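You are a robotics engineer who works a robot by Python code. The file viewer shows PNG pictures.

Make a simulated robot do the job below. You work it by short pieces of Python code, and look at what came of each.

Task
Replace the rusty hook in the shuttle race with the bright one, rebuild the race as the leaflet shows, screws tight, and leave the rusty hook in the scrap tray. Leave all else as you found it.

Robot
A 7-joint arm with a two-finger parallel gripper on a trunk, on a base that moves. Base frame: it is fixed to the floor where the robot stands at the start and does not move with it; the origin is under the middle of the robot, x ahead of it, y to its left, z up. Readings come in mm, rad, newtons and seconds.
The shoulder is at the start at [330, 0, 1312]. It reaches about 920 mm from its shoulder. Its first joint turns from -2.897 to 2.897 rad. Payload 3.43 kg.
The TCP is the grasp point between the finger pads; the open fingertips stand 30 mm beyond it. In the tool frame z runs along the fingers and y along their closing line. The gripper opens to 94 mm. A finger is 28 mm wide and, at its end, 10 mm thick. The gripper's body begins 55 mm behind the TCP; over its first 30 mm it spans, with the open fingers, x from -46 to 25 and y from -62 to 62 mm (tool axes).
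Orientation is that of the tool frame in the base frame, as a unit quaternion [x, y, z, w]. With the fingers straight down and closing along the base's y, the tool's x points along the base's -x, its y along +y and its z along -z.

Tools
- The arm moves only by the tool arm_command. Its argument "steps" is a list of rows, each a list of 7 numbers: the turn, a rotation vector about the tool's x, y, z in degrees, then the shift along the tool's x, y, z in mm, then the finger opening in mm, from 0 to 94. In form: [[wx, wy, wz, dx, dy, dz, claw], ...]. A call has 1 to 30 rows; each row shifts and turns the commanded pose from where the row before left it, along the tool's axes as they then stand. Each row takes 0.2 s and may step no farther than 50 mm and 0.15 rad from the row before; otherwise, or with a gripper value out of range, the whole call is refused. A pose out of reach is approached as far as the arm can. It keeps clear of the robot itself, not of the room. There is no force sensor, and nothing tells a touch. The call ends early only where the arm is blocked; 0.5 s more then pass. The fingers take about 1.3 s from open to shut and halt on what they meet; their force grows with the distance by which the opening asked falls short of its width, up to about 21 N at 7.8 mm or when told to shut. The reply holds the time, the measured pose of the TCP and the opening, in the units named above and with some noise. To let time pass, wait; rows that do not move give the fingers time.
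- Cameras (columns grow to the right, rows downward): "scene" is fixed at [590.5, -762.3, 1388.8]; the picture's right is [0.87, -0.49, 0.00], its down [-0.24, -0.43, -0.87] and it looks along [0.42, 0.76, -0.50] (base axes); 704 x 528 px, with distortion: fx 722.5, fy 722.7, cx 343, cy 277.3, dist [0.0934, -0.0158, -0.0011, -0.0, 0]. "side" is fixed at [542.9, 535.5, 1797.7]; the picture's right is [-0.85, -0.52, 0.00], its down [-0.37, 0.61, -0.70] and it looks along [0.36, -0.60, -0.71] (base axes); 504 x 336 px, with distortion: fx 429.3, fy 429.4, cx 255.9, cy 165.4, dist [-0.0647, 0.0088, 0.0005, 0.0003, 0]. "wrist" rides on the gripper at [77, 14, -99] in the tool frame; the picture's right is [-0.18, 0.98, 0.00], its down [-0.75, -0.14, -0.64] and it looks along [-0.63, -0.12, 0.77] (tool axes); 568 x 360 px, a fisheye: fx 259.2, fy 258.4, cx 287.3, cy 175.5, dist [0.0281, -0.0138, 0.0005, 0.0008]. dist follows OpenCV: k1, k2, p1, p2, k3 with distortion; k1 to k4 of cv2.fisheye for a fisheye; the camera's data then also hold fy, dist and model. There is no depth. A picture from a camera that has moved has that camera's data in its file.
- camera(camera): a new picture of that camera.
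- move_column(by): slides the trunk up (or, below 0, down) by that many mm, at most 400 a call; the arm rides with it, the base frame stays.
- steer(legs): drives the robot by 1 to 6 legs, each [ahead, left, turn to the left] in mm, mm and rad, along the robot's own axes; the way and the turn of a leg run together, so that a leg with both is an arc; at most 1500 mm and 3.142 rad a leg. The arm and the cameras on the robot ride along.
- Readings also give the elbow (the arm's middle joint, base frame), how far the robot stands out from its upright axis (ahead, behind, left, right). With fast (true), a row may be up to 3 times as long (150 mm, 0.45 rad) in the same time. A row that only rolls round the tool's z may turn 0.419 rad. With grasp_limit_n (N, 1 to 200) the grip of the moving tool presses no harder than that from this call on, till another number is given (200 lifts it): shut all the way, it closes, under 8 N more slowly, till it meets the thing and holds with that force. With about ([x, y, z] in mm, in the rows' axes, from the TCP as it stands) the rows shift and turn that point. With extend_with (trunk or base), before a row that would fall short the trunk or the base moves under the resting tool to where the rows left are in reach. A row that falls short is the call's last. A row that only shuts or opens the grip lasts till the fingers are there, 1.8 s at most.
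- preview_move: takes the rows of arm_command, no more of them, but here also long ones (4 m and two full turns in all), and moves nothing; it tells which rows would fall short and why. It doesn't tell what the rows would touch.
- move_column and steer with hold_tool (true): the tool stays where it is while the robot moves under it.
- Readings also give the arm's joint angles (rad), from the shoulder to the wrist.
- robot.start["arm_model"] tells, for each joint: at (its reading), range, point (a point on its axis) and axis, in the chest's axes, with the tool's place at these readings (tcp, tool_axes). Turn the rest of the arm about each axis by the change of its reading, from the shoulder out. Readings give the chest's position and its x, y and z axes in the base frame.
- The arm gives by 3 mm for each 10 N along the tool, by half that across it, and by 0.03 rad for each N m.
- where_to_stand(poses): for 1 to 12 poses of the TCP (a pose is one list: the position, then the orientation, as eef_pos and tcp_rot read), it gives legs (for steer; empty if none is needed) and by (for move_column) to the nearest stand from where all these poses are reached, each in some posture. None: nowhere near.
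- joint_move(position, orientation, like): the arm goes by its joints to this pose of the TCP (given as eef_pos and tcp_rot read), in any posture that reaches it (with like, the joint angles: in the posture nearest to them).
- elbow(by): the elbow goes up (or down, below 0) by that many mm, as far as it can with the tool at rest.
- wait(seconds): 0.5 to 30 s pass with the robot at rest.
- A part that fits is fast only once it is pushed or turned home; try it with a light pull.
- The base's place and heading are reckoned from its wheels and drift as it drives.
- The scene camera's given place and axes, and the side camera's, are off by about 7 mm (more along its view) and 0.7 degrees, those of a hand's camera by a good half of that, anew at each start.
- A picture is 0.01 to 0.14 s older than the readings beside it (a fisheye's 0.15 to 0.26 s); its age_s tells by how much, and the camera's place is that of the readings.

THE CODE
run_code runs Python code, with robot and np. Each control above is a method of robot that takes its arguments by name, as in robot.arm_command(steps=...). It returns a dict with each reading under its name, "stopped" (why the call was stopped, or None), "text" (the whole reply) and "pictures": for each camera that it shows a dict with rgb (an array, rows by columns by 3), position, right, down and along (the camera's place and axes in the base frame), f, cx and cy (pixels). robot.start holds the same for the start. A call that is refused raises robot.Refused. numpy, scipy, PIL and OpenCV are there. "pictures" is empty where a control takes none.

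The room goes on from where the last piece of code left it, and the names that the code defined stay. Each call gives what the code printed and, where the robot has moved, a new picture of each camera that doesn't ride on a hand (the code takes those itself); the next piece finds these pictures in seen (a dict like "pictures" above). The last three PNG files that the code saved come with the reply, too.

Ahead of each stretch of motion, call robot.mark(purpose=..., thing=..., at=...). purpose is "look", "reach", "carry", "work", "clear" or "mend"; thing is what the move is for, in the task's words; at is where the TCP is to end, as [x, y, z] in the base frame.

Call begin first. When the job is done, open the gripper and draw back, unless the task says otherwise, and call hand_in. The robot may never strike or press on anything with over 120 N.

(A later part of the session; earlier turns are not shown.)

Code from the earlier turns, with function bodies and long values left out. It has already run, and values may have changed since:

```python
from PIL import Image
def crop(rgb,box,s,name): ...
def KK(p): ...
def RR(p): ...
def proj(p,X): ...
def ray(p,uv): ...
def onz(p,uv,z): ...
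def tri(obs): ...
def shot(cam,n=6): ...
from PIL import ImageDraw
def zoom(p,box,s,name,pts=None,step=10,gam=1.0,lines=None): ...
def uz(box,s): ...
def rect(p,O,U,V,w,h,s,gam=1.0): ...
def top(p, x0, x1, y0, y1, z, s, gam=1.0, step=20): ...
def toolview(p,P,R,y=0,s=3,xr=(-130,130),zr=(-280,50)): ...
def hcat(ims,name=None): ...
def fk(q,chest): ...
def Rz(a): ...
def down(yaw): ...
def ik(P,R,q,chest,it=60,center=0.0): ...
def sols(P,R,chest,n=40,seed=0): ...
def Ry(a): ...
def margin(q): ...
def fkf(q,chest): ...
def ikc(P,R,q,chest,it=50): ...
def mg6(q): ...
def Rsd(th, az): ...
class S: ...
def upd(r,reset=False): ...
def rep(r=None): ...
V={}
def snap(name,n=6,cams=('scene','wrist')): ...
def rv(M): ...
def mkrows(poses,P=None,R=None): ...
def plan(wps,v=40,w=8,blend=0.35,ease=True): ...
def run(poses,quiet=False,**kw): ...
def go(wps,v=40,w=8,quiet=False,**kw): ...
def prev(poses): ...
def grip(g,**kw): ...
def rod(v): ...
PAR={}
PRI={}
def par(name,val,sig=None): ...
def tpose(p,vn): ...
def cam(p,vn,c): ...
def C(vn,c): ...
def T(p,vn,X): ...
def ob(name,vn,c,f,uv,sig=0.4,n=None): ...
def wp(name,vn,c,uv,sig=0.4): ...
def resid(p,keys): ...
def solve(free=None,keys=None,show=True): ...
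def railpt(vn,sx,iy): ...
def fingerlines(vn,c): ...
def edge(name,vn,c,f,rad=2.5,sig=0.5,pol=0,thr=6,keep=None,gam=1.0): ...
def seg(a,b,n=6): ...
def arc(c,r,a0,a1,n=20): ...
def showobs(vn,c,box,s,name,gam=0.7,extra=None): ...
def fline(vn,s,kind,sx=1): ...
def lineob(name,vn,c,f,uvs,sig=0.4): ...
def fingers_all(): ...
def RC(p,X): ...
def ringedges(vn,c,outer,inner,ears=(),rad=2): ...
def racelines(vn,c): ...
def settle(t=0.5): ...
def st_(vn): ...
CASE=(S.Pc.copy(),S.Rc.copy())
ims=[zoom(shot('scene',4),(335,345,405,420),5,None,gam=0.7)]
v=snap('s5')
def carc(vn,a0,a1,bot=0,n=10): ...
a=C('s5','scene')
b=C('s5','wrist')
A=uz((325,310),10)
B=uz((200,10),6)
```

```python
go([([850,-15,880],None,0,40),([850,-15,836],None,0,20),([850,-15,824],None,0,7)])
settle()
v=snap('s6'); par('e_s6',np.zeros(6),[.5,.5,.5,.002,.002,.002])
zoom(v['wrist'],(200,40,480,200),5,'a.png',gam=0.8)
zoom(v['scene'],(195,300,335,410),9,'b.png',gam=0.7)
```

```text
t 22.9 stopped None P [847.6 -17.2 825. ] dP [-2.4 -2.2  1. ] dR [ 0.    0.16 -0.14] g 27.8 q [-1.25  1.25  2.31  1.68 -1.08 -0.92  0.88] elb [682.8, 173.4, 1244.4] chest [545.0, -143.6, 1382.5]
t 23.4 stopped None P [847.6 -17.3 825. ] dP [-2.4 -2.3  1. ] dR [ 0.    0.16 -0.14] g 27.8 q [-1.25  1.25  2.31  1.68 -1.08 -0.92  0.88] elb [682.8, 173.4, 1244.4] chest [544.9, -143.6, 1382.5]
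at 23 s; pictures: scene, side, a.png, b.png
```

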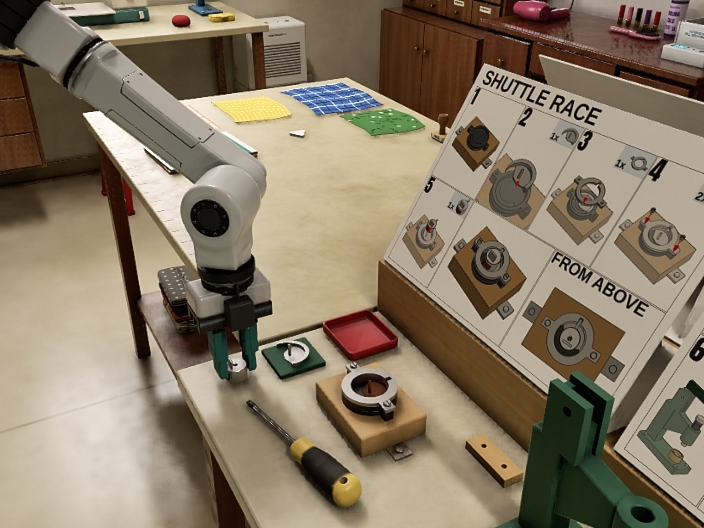

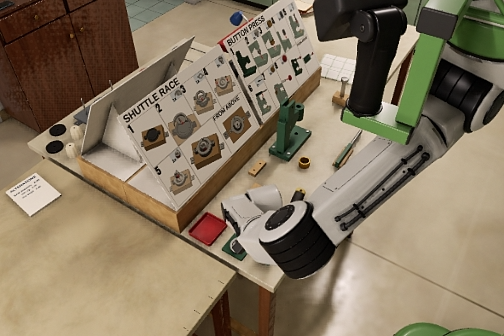

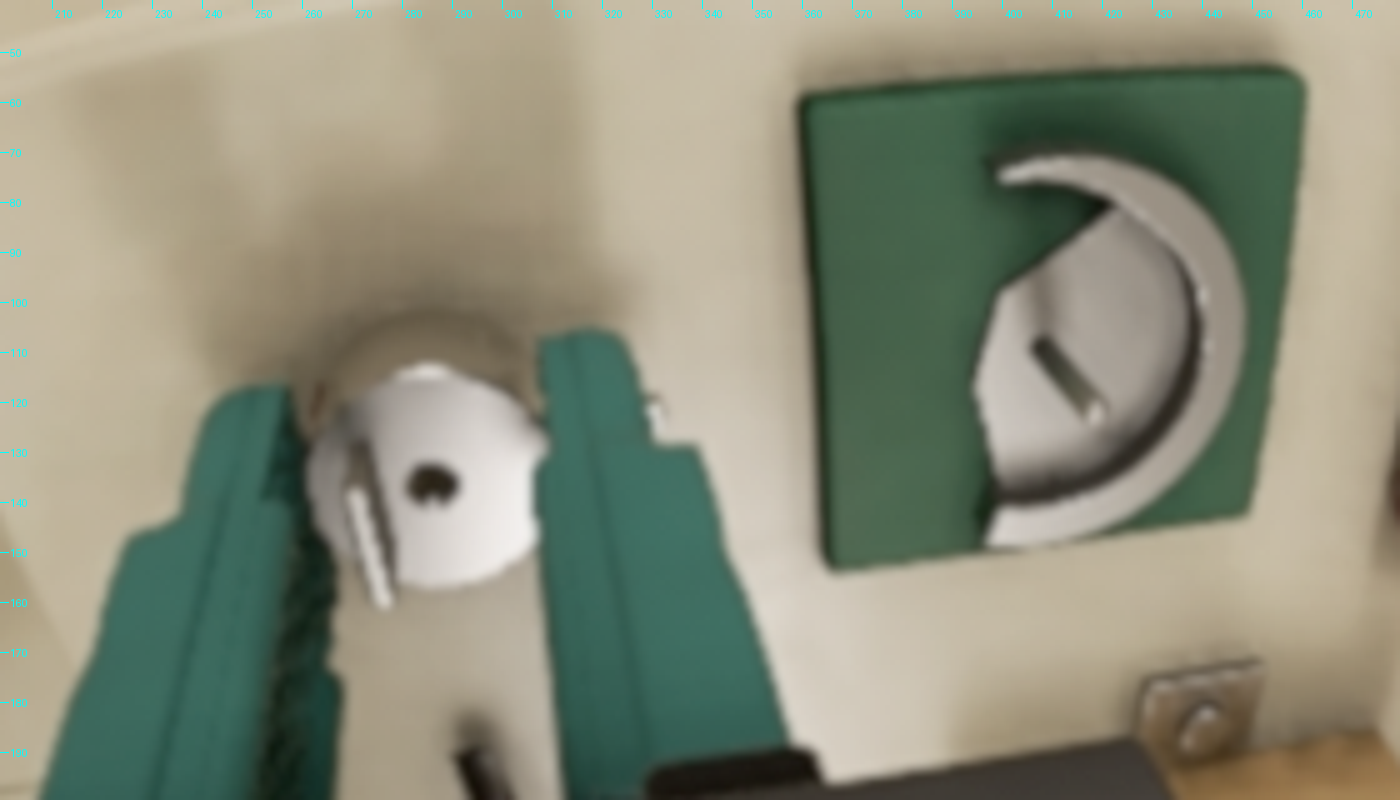

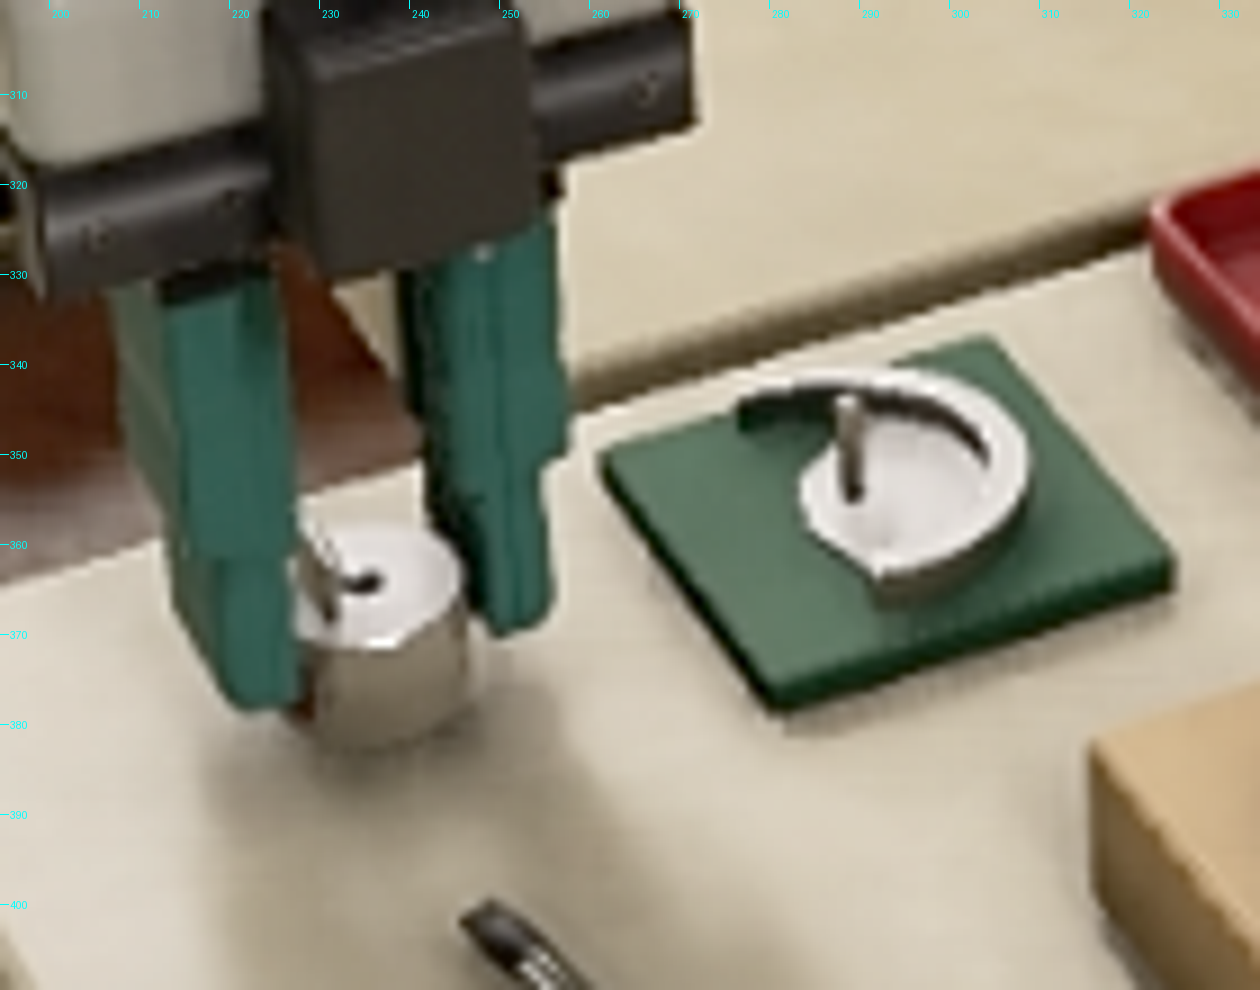

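```python
A=uz((200,40),5)
for k,xy in {'felt-+':(803,97),'felt++':(1308,66),'felt+-':(1250,516),'felt--':(832,573)}.items(): wp(k,'s6','wrist',A(*xy),0.8)
ob('chole','s6','wrist',lambda p:T(p,'s6',p['caseT'][None,:3]),A(433,486),0.4)
wp('pin','s6','wrist',A(1097,411),0.5)
B=uz((195,300),9)
for iy,xy in zip([-2,-1,2],[(97,237),(229,203),(647,89)]): ob(f'rail{iy}','s6','scene',railpt('s6',-1,iy),B(*xy),0.3)
ob('chole','s6','scene',lambda p:T(p,'s6',p['caseT'][None,:3]),B(366,580),0.4)
par('pinb',[927,-20,789]); wp('pinb','s6','wrist',A(1040,345),0.5); wp('pinb','s6','scene',B(853,492),0.4)
solve(show=False)
for s,k,sx in [(-1,'vo',1),(1,'vo',-1),(1,'be',-1),(-1,'be',-1),(-1,'bo',1)]: edge(f'f{s}{k}','s6','scene',fline('s6',s,k,sx),2.0,0.6)
solve(show=False); st_('s6')
for k in ['felt-+','felt++','felt+-','felt--','pin','pinb','race','sdtip','sdhole']: print(k,PAR[k])
c=C('s6','scene'); 
for z in (779,780,781,782): print(z,onz(c,B(780,716),z),onz(c,B(1176,592),z))
run([(S.Pc+[0,0,-1.5],S.Rc,0)])
```

```text
s6 true [848.97 -17.68 825.28] true-cmd [-1.03 -2.68  1.28] [-0.02  0.18 -0.13] true-read [ 1.37 -0.38  0.28]
felt-+ [899.23  15.76 784.92]
felt++ [965.41  14.39 785.59]
felt+- [963.81 -52.85 785.7 ]
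felt-- [898.01 -51.69 784.65]
pin [926.39 -18.54 806.76]
pinb [926.21 -18.38 789.39]
race [ 962.43 -168.99  827.82   -0.03]
sdtip [841.27 -75.44 784.54]
sdhole [ 868.28 -272.54  811.88]
779 [899.47 -49.73 779.  ] [964.04 -52.06 779.  ]
780 [898.97 -50.9  780.  ] [963.43 -53.23 780.  ]
781 [898.47 -52.08 781.  ] [962.82 -54.41 781.  ]
782 [897.96 -53.26 782.  ] [962.21 -55.58 782.  ]
t 24.0 stopped None P [847.6 -17.4 822.4] dP [-2.4 -2.4 -0.1] dR [ 0.    0.16 -0.14] g 27.8 q [-1.25  1.25  2.31  1.67 -1.08 -0.92  0.88] elb [682.6, 173.9, 1241.0] chest [544.9, -143.6, 1382.5]
at 24 s; pictures: scene, side
```

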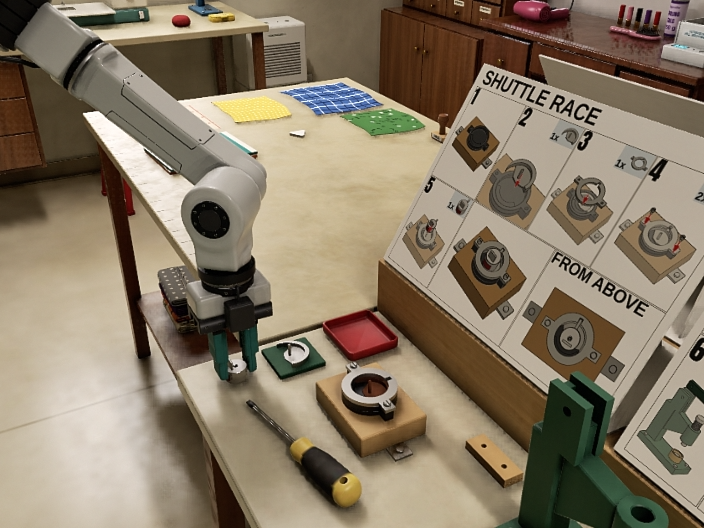

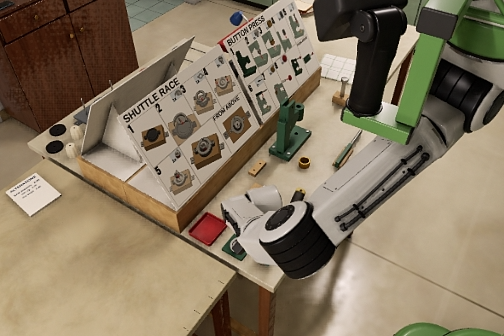

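```python
PARK=(S.Pc.copy(),S.Rc.copy(),S.P.copy())
def sil(cm,tip,d,s,r,side):
    s=np.atleast_1d(s).astype(float); c=tip+s[:,None]*d; w=c-cm['position']; n=np.cross(d,w); n/=np.linalg.norm(n,axis=1,keepdims=True); return c+side*n*np.atleast_1d(r)[:,None]
def sdaxis(p): a,e=p['sd'][3:5]; return p['sd'][:3],np.array([np.cos(a)*np.cos(e),np.sin(a)*np.cos(e),np.sin(e)])
par('sd',[841.3,-75.4,784,np.radians(-82),np.radians(3.5)])
def sdview(vn,c,tip,d,s=5,rng_=(-15,230),w=28):
    cm=C(vn,c); n=np.cross(d,tip+d*120-cm['position']); n/=np.linalg.norm(n); cm['rgb']=V[vn][c]['rgb']
    im=Image.fromarray(rect(cm,tip+d*rng_[0]-n*w,d,n,rng_[1]-rng_[0],2*w,s,0.7)); dr=ImageDraw.Draw(im)
    for x in range(0,rng_[1],10): dr.line([(x-rng_[0])*s,0,(x-rng_[0])*s,8],fill=(0,255,255)); dr.text(((x-rng_[0])*s+2,8),str(x),fill=(0,255,255))
    for y in (-15,0,15):
        for x in range(0,im.width,12): dr.point([x,(w+y)*s],fill=(0,255,0))
    return im
def vcat(ims,name=None):
    W=max(i.width for i in ims); H=sum(i.height for i in ims); o=Image.new('RGB',(W,H)); y=0
    for i in ims: o.paste(i,(0,y)); y+=i.height
    if name: o.save(name)
    return o
for it in range(3):
    for vn,c,s0,s1 in [('s0','scene',15,95),('s2w','wrist',15,95),('s4','wrist',35,95),('s5','wrist',35,95)]:
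        for side in(1,-1): edge(f'shaft{side}',vn,c,lambda p,vn=vn,c=c,side=side,s0=s0,s1=s1:sil(cam(p,vn,c),*sdaxis(p),np.linspace(s0,s1,9),2.8*np.ones(9),side),2,0.7)
    for vn,c,uv in [('s0','scene',uz((235,385),8)(103,130)),('s6','wrist',uz((200,40),5)(467,753)),('s2w','wrist',uz((0,0),2.5)(413,45))]: ob('sdt',vn,c,lambda p:p['sd'][None,:3],uv,0.5)
    solve(['sd'],show=it==2)
print(np.degrees(PAR['sd'][3:]))
vcat([sdview(vn,c,*sdaxis(PAR)) for vn,c in [('s0','scene'),('s2w','wrist'),('s4','wrist'),('s1w','wrist')]],'a.png')
```

```text
rms 0.64
sd [841.5  -74.62 784.71  -1.42   0.07] +- [0.24 0.41 0.39 0.   0.01]
[-81.13   3.85]
at 24 s; pictures: a.png
```

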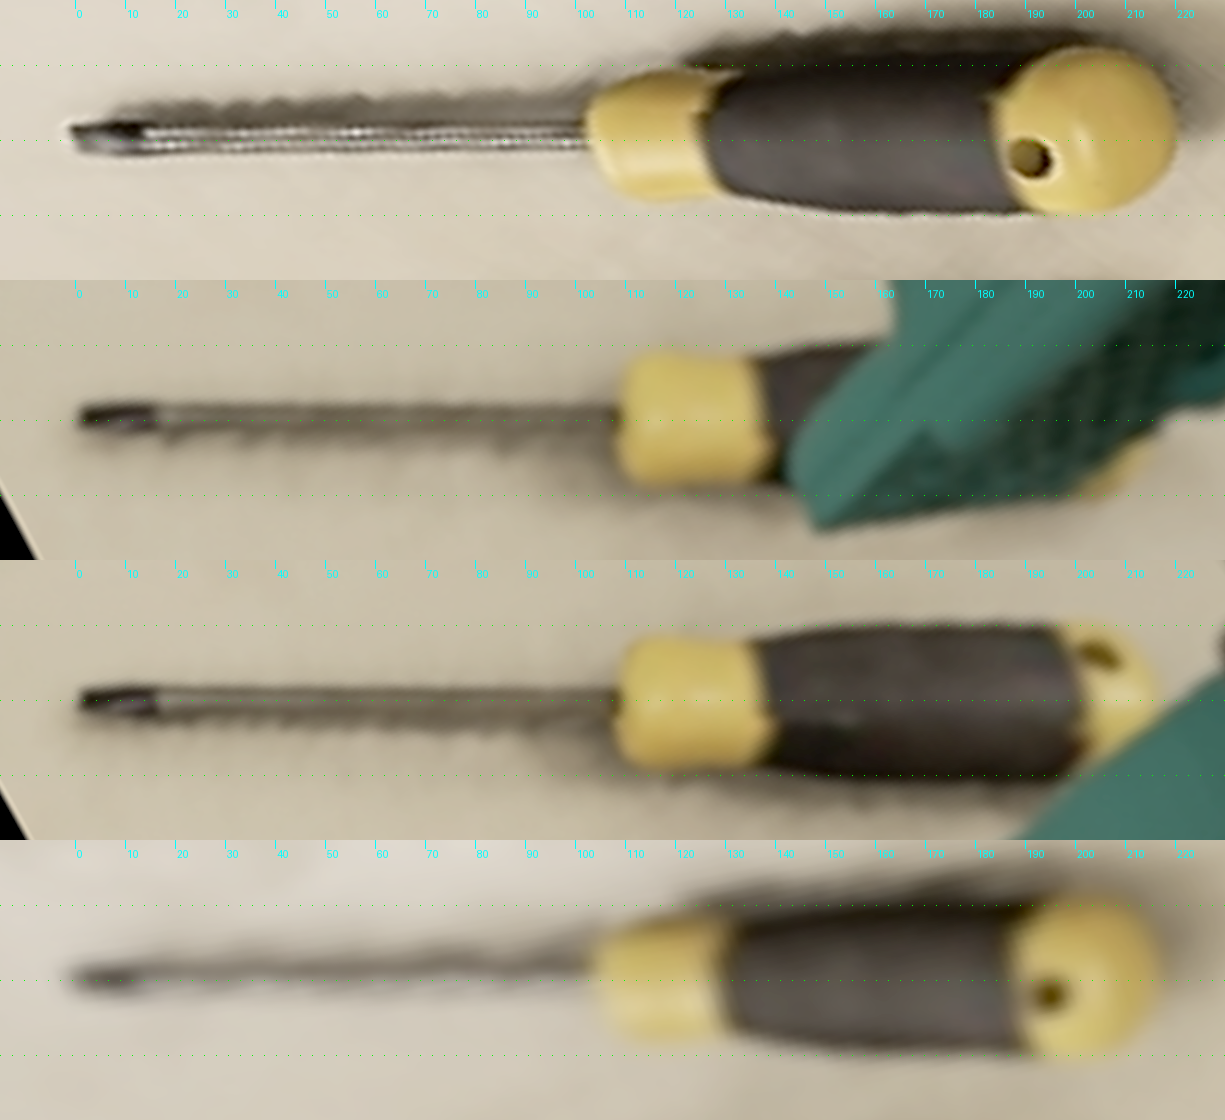

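```python
TH=24; RS=Rsd(TH,89); GS=np.array([868.6,-259.6,807.8])
wps=[(S.Pc+[0,0,50],None,46,20),([860,-200,915],Rsd(50,88.5),52),(GS+[0,-6,50],RS,52)]
g0=S.gc; S.gc=46; ps=plan(wps); S.gc=g0
print(len(ps)); prev(ps+[(GS,RS,52)])
ch=np.array(S.r['chest position']); q=S.q.copy()
for P,R,g in ps[::2]+[(GS,RS,52)]:
    q,e=ik(P,R,q,ch); O,J=fkf(q,ch)[2:]; print(P.round(),q,round(e,3),O[3].round(),(O[5]-100*J[5]).round())
```

```text
13
every row is in reach
[850. -15. 828.] [-1.25  1.26  2.31  1.68 -1.08 -0.92  0.88] 0.0 [ 681.  175. 1246.] [ 916.   60. 1034.]
[850. -16. 864.] [-1.26  1.33  2.28  1.78 -1.11 -0.97  0.84] 0.0 [ 681.  184. 1269.] [ 919.   55. 1069.]
[853. -69. 885.] [-1.05  1.31  2.22  1.9  -0.95 -1.26  0.49] 0.0 [ 745.  147. 1264.] [ 941.  -68. 1095.]
[ 857. -138.  901.] [-0.73  1.22  2.14  1.86 -0.92 -1.62  0.23] 0.0 [ 820.   62. 1237.] [ 952. -212. 1094.]
[ 861. -202.  909.] [-0.41  1.14  2.06  1.67 -0.96 -1.9   0.12] 0.0 [ 860.  -42. 1211.] [ 957. -332. 1070.]
[ 865. -242.  879.] [-0.11  1.05  2.05  1.3  -0.99 -2.01  0.14] 0.0 [ 859. -142. 1183.] [ 961. -407. 1003.]
[ 869. -266.  858.] [ 0.13  1.01  2.09  0.98 -1.07 -2.01  0.19] 0.0 [ 843. -216. 1171.] [ 964. -447.  959.]
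[ 869. -260.  808.] [ 0.22  0.92  2.07  0.75 -1.03 -1.9   0.27] 0.0 [ 815. -239. 1144.] [ 962. -438.  916.]
at 24 s; pictures: scene, side
```

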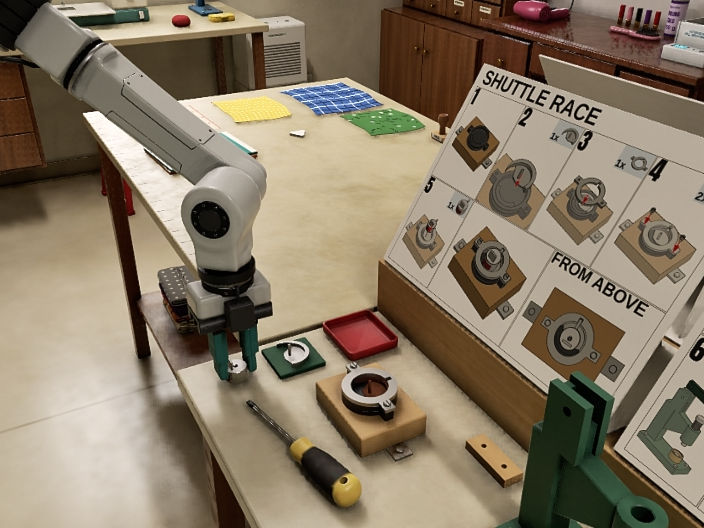

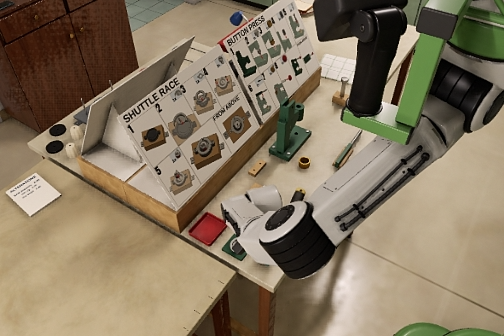

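```python
robot.mark(purpose='clear',thing='bobbin case',at=[850,-15,872])
grip(44,quiet=True)
robot.mark(purpose='reach',thing='screwdriver',at=GS.tolist())
go([(S.Pc+[0,0,50],None,46,25),([862,-190,895],Rsd(58,88.5),52),(GS+[1,0,30],Rsd(29,89),52)])
settle()
v=snap('s7'); par('e_s7',np.zeros(6),[1,1,1,.003,.003,.003])
tip,d=sdaxis(PAR)
zoom(v['wrist'],(150,0,450,240),4.5,'a.png',gam=0.8,lines=[proj(C('s7','wrist'),seg(tip,tip+215*d,20))])
zoom(v['scene'],(235,330,535,528),4.5,'b.png',gam=0.7,lines=fingerlines('s7','scene'))
```

```text
t 27.6 stopped None P [ 869.5 -260.3  838.2] dP [-0.1 -0.7  0.4] dR [ 0.58  0.11 -0.15] g 52.1 q [ 0.09  1.01  2.1   1.01 -1.07 -1.92  0.18] elb [844.7, -202.5, 1166.7] chest [545.5, -143.7, 1381.8]
t 28.1 stopped None P [ 869.4 -260.3  838.2] dP [-0.2 -0.7  0.4] dR [ 0.33  0.08 -0.27] g 52.1 q [ 0.09  1.01  2.1   1.01 -1.07 -1.92  0.18] elb [844.7, -202.5, 1166.7] chest [545.5, -143.7, 1381.8]
at 28 s; pictures: scene, side, a.png, b.png
```

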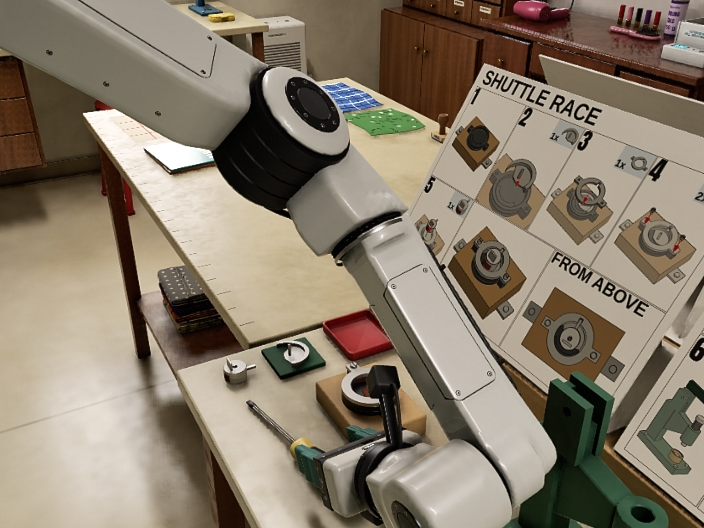

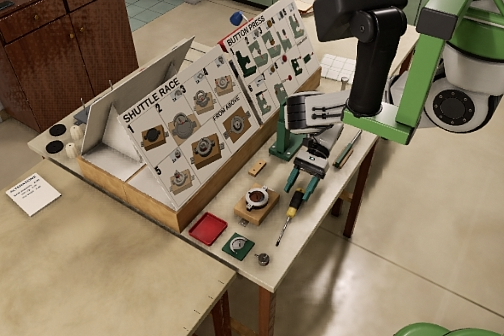

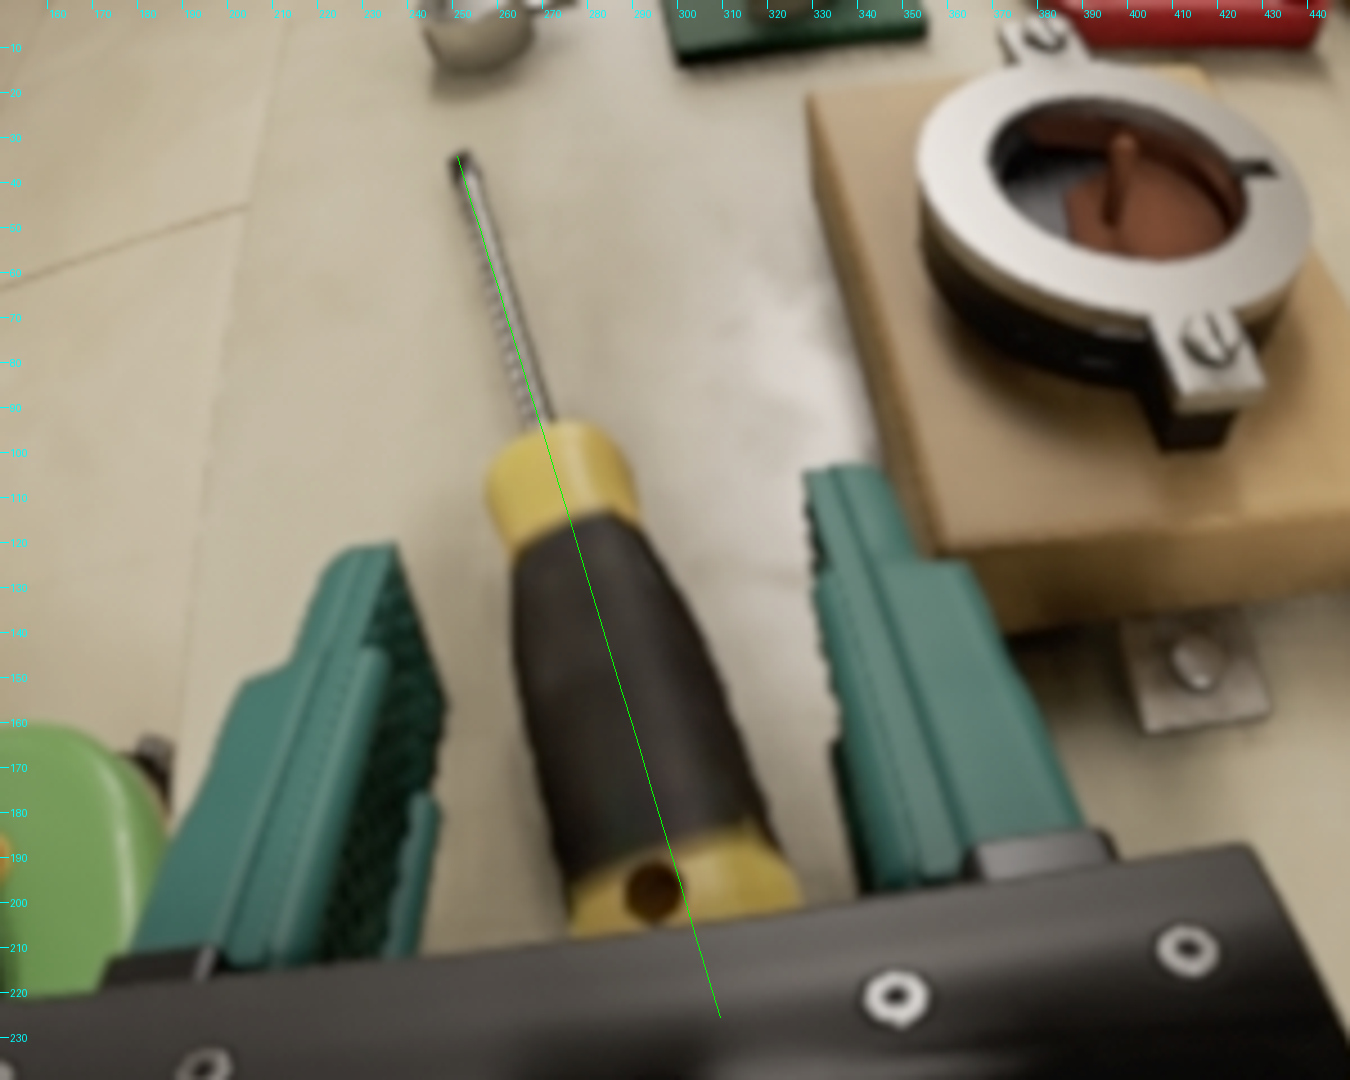

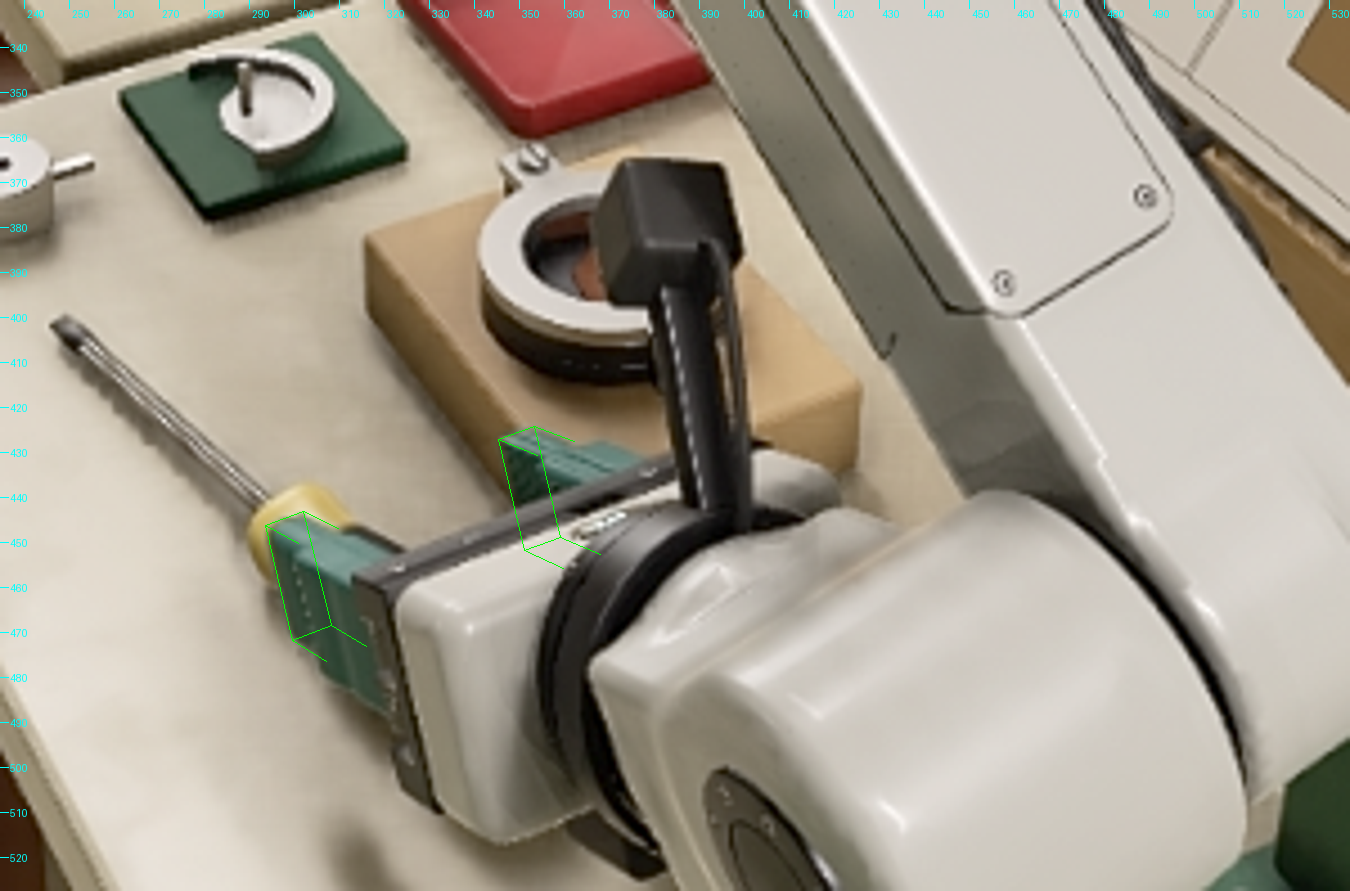

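```python
for it in range(2):
    ringedges('s7','wrist',[(-30,70),(110,190)],[(-160,-20),(130,190)],[(-1,1),(-1,-1)],2.5)
    for s,k,sx in [(-1,'be',1),(1,'be',1)]: edge(f'f{s}{k}','s7','scene',fline('s7',s,k,sx),2.0,0.6)
    edge('fend','s7','scene',lambda p:T(p,'s7',seg([9,-(26+10),29.6],[-9,-(26+10),29.6])),2,0.6)
    A=uz((150,0),4.5); wp('blk-+','s7','wrist',A(808,93),0.8); wp('blk--','s7','wrist',A(948,553),0.8); wp('felt--','s7','wrist',A(677,55),0.8)
    ob('sdt','s7','wrist',lambda p:p['sd'][None,:3],A(459,154),0.5)
    solve(show=False)
st_('s7'); print(PAR['race'],PAR['wrist'][:3],np.degrees(PAR['wrist'][3:]))
im=showobs('s7','wrist',(335,0,455,110),8,'a.png')
go([(GS+[0,0.5,0],RS,52,10)],w=2)
settle()
v=snap('s8',3)
zoom(v['wrist'],(150,0,450,240),3.5,'b.png',gam=0.8)
zoom(v['scene'],(235,390,435,528),5,'c.png',gam=0.7)
```

```text
s7 true [ 869.32 -260.8   838.32] true-cmd [-0.28 -1.2   0.52] [ 0.23  0.16 -0.25] true-read [-0.08 -0.5   0.12]
[ 962.41 -168.97  827.82   -0.03] [-1.66  0.83 -5.3 ] [ 0.05  0.51 -0.06]
t 29.4 stopped None P [ 867.6 -260.2  807.8] dP [-1.  -1.1  0. ] dR [-0.06 -0.06 -0.1 ] g 52.1 q [ 0.21  0.93  2.08  0.77 -1.04 -1.9   0.26] elb [816.2, -237.7, 1144.2] chest [545.5, -143.6, 1381.8]
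t 29.9 stopped None P [ 867.8 -260.3  808.1] dP [-0.8 -1.2  0.3] dR [-0.2  -0.19 -0.19] g 52.1 q [ 0.21  0.93  2.08  0.77 -1.03 -1.9   0.26] elb [816.2, -237.7, 1144.2] chest [545.5, -143.7, 1381.8]
at 30 s; pictures: scene, side, a.png, b.png, c.png
```

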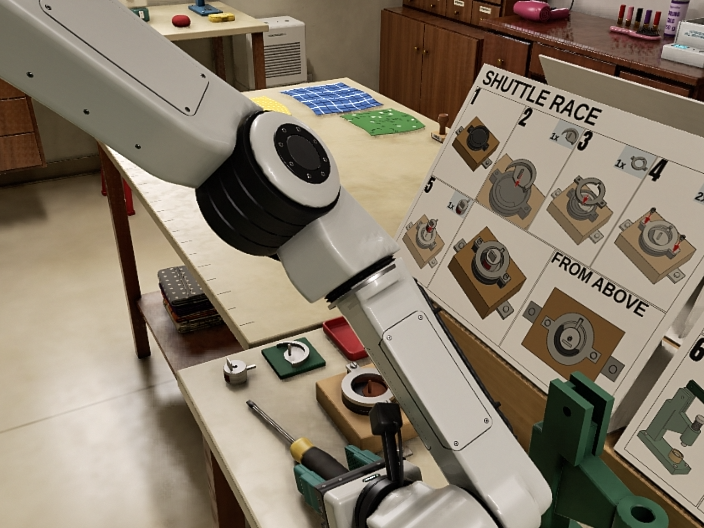

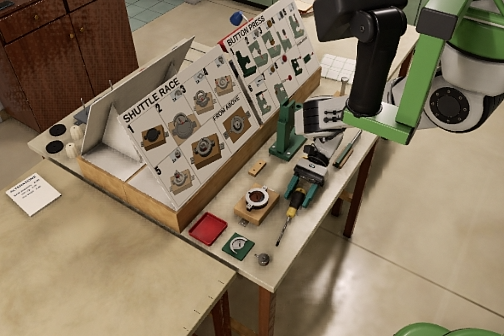

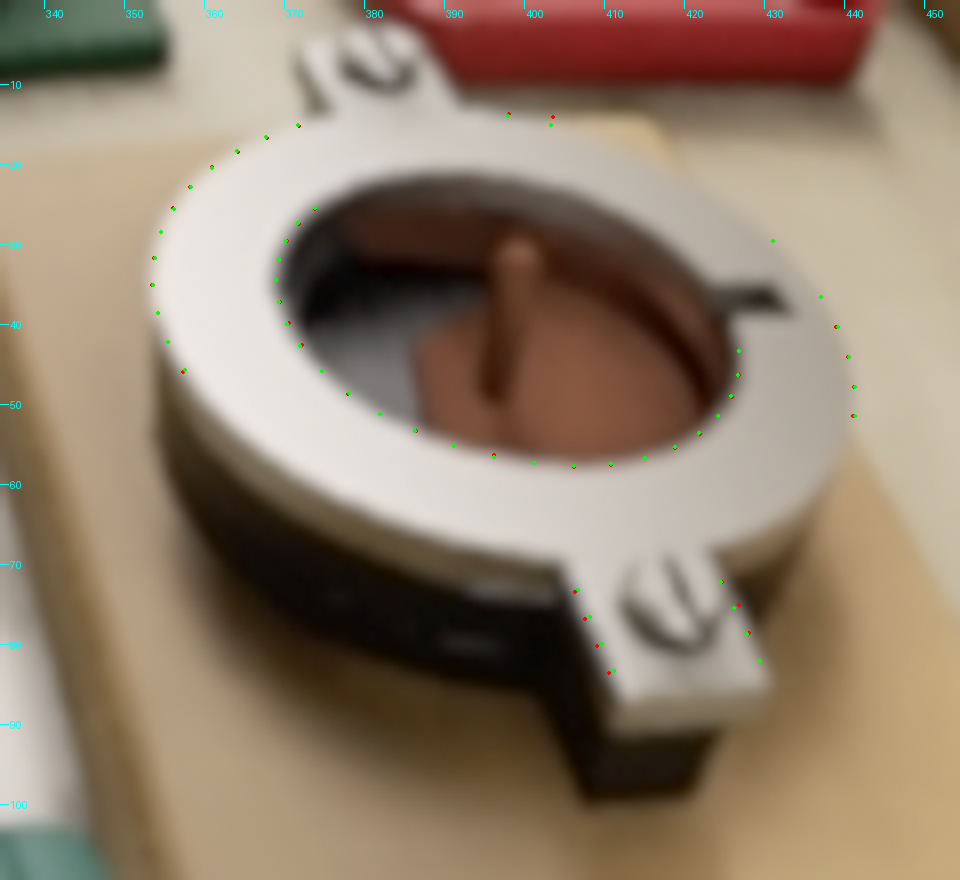

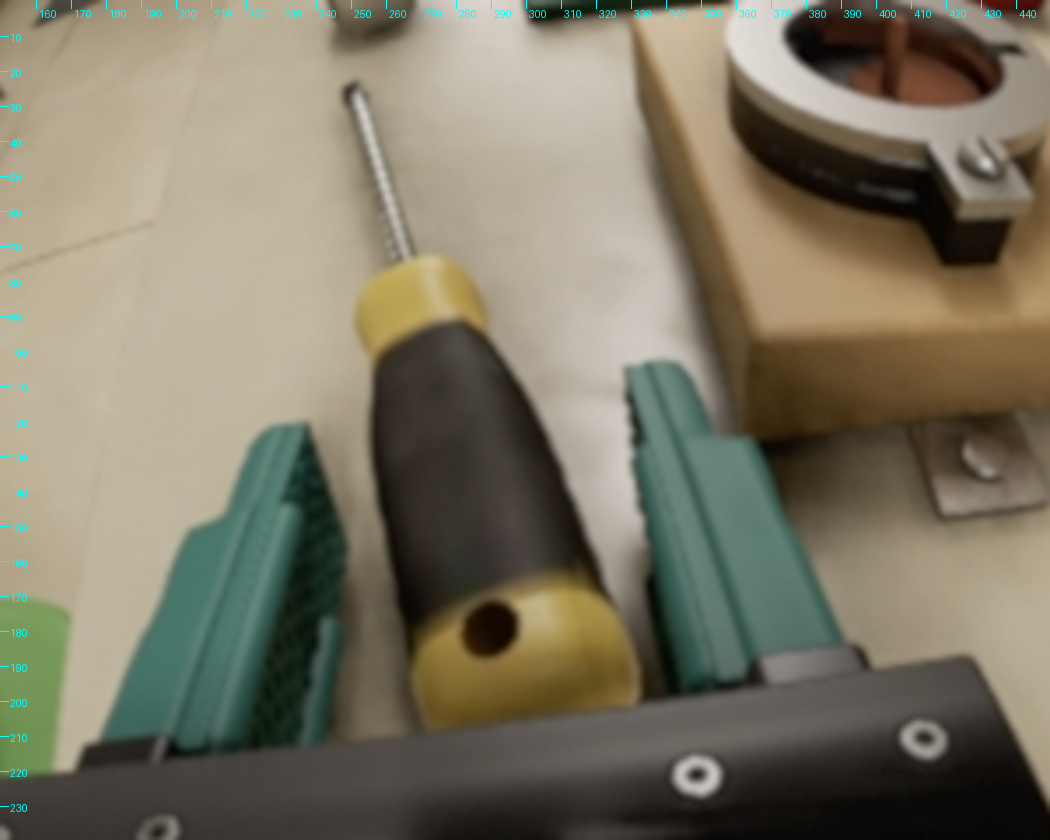

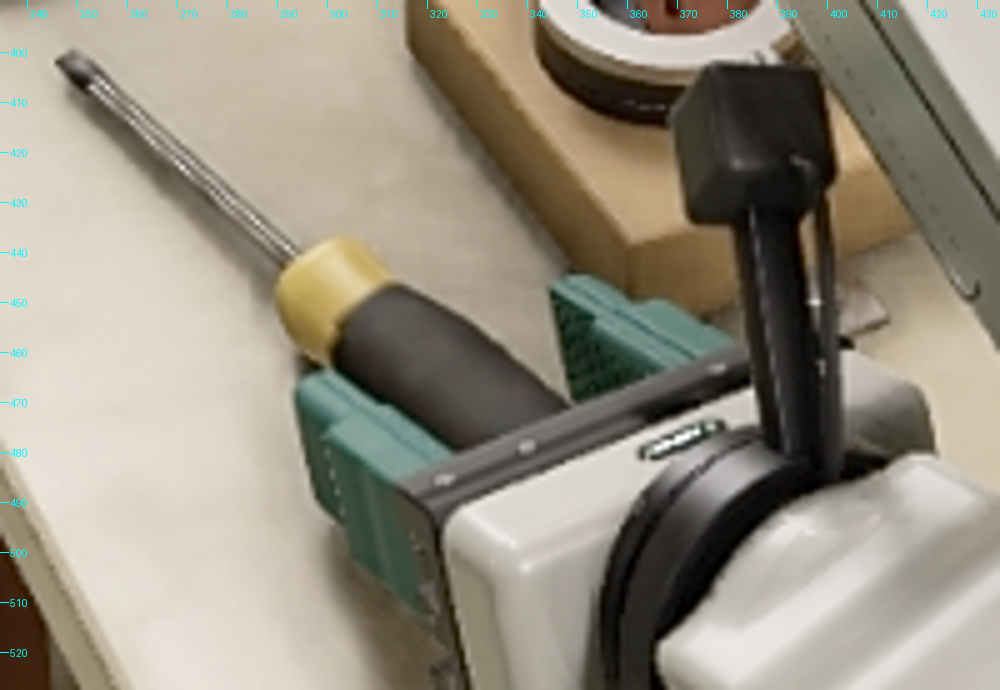

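```python
grip(0); settle()
SDG=(S.Pc.copy(),S.Rc.copy(),S.P.copy())
v=snap('s9',4); par('e_s9',np.zeros(6),[1,1,1,.003,.003,.003])
zoom(v['wrist'],(150,0,450,240),3.5,'b.png',gam=0.8)
zoom(v['scene'],(235,380,435,528),5,'c.png',gam=0.7)
```

```text
t 31.5 stopped None P [ 868.3 -261.2  808.1] dP [-0.3 -2.1  0.3] dR [-0.31 -0.08 -0.21] g 33.2 q [ 0.21  0.93  2.08  0.77 -1.03 -1.9   0.26] elb [816.2, -237.7, 1144.2] chest [545.5, -143.6, 1381.8]
t 32.0 stopped None P [ 868.3 -261.3  808.1] dP [-0.3 -2.2  0.3] dR [-0.15 -0.01 -0.17] g 33.2 q [ 0.21  0.93  2.08  0.77 -1.03 -1.9   0.26] elb [816.2, -237.7, 1144.2] chest [545.5, -143.6, 1381.8]
at 32 s; pictures: scene, side, b.png, c.png
```

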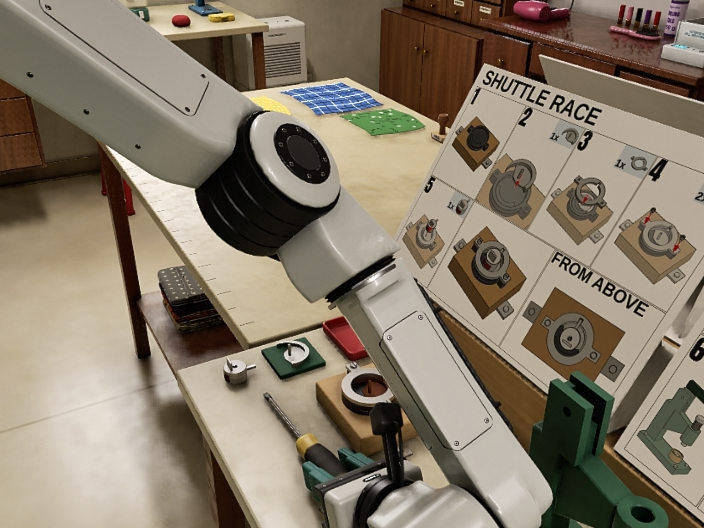

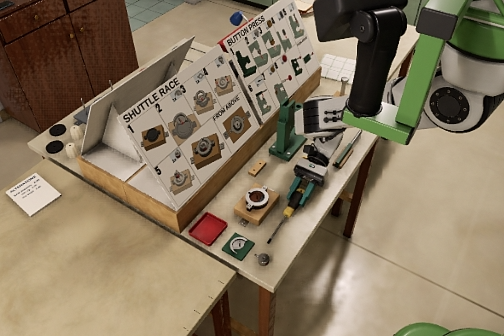

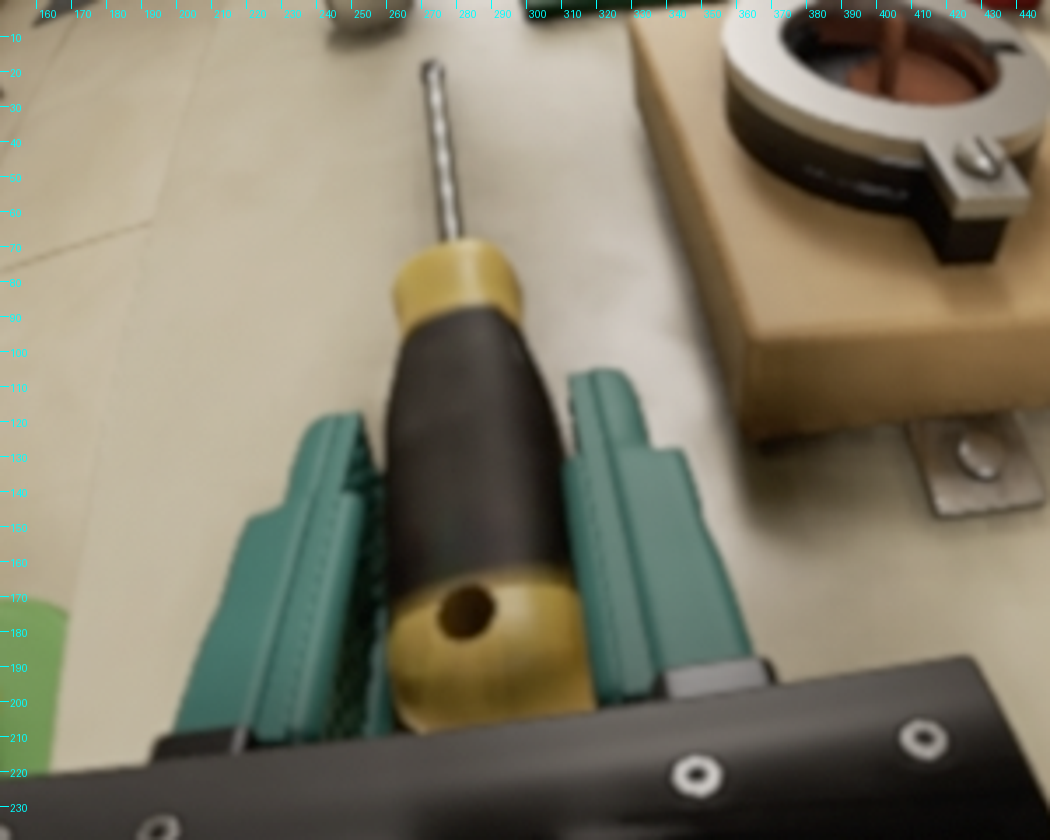

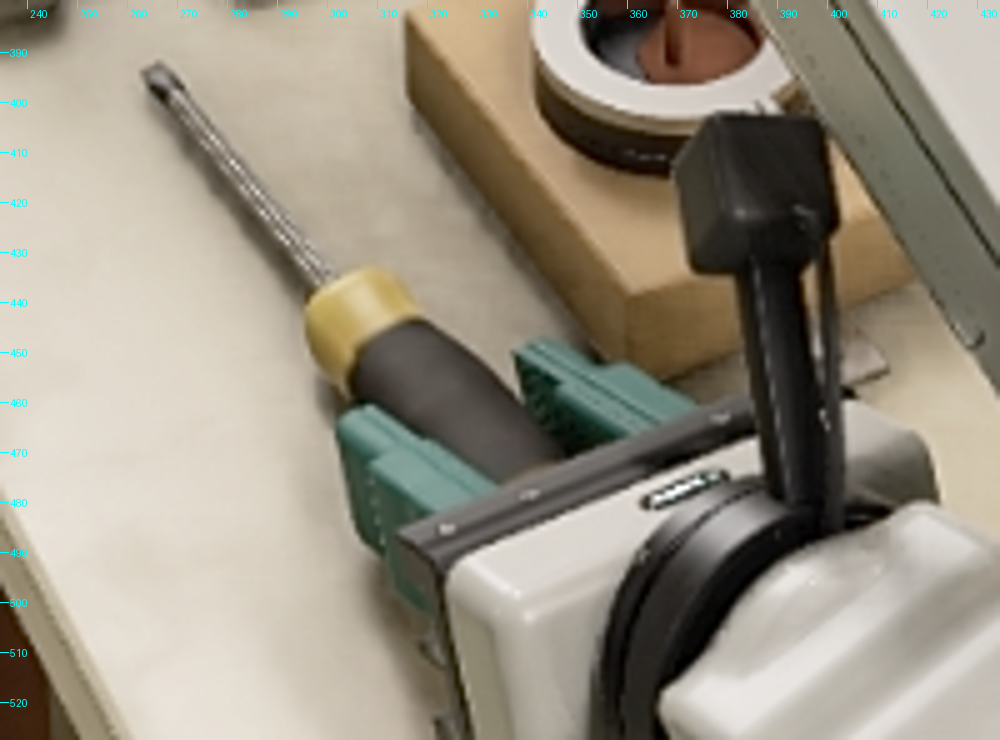

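```python
def taxis(p,key): a,b=p[key][3:5]; return p[key][:3],np.array([np.sin(a)*np.cos(b),np.sin(b),np.cos(a)*np.cos(b)])
def waxis(p,vn,key): t,d=taxis(p,key); P,R=tpose(p,vn); return P+R@t,-(R@d)   # tip, direction towards the handle
def sdobs(vn,key,cams=('scene','wrist'),tips={},rad=2,s0=16,s1=98,handle=True):
    for c in cams:
        for side in(1,-1):
            edge(f'shaft{side}',vn,c,lambda p,c=c,side=side:sil(cam(p,vn,c),*waxis(p,vn,key),np.linspace(s0,s1,12),p['sdr'][0]*np.ones(12),side),rad,0.6)
            if handle: edge(f'fer{side}',vn,c,lambda p,c=c,side=side:sil(cam(p,vn,c),*waxis(p,vn,key),np.linspace(116,122,3),p['sdr'][1]*np.ones(3),side),rad+1,0.8)
    for c,uv in tips.items(): ob('tip',vn,c,lambda p:waxis(p,vn,key)[0][None],uv,0.4)
par('sdr',[2.8,13],[0.3,1]); par('t9',[58,0,179,np.radians(20.7),0])
tips={'wrist':uz((150,0),3.5)(432,62),'scene':uz((235,380),5)(151,66)}
for c,uv in tips.items(): ob('tip','s9',c,lambda p:waxis(p,'s9','t9')[0][None],uv,0.4)
PRI['t9']=(PAR['t9'].copy(),np.array([10,10,10,.02,.02])); solve(['t9'],show=False)
for it in range(2):
    sdobs('s9','t9',tips=tips); ringedges('s9','wrist',[(170,200)],[(-170,-20)],[(-1,1),(-1,-1)],2.5); solve(['t9','sdr','e_s9'],show=it)
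print(np.degrees(PAR['t9'][3:]),waxis(PAR,'s9','t9'))
vcat([sdview('s9',c,*waxis(PAR,'s9','t9')) for c in('scene','wrist')],'a.png')
def screwpos(s,p=None): p=p or PAR; return RC(p,[0,s*p['rdim'][4],0])
def toprect(vn,c,ctr,w=9,s=16,gam=1.0):
    cm=C(vn,c); o=rect(cm,ctr+np.array([w,w,0]),[0,-1,0],[-1,0,0],2*w,2*w,s,gam); im=Image.fromarray(o); d=ImageDraw.Draw(im)
    d.ellipse([(w-4.5)*s,(w-4.5)*s,(w+4.5)*s,(w+4.5)*s],outline=(0,255,0)); d.point([w*s,w*s],fill=(255,0,0)); d.text((2,2),vn+c,fill=(0,255,255)); return im
print(screwpos(1),screwpos(-1))
vcat([hcat([toprect(vn,c,screwpos(s)+[0,0,2.5]) for vn,c in L]) for s,L in [(-1,[('s0','scene'),('s6','scene'),('s7','wrist'),('s8','wrist'),('s9','wrist')][:4]),(1,[('s0','scene'),('s7','wrist'),('s3','wrist'),('s5','wrist')])] if not V['s8'].update({}) ],'b.png')
```

```text
rms 0.7
t9 [ 56.25  -4.51 181.26   0.38  -0.01] +- [0.41 0.24 1.54 0.01 0.  ]
sdr [ 2.01 11.01] +- [0.12 0.3 ]
e_s9 (array([-0.16,  0.86, -0.35]), array([0.02, 0.05, 0.07])) +- [0.41 0.58 0.5 ]
[21.57 -0.74] (array([867.23, -71.96, 785.  ]), array([-0.01, -1.  ,  0.04]))
[ 963.64 -128.03  827.82] [ 961.18 -209.91  827.82]
at 32 s; pictures: a.png, b.png
```

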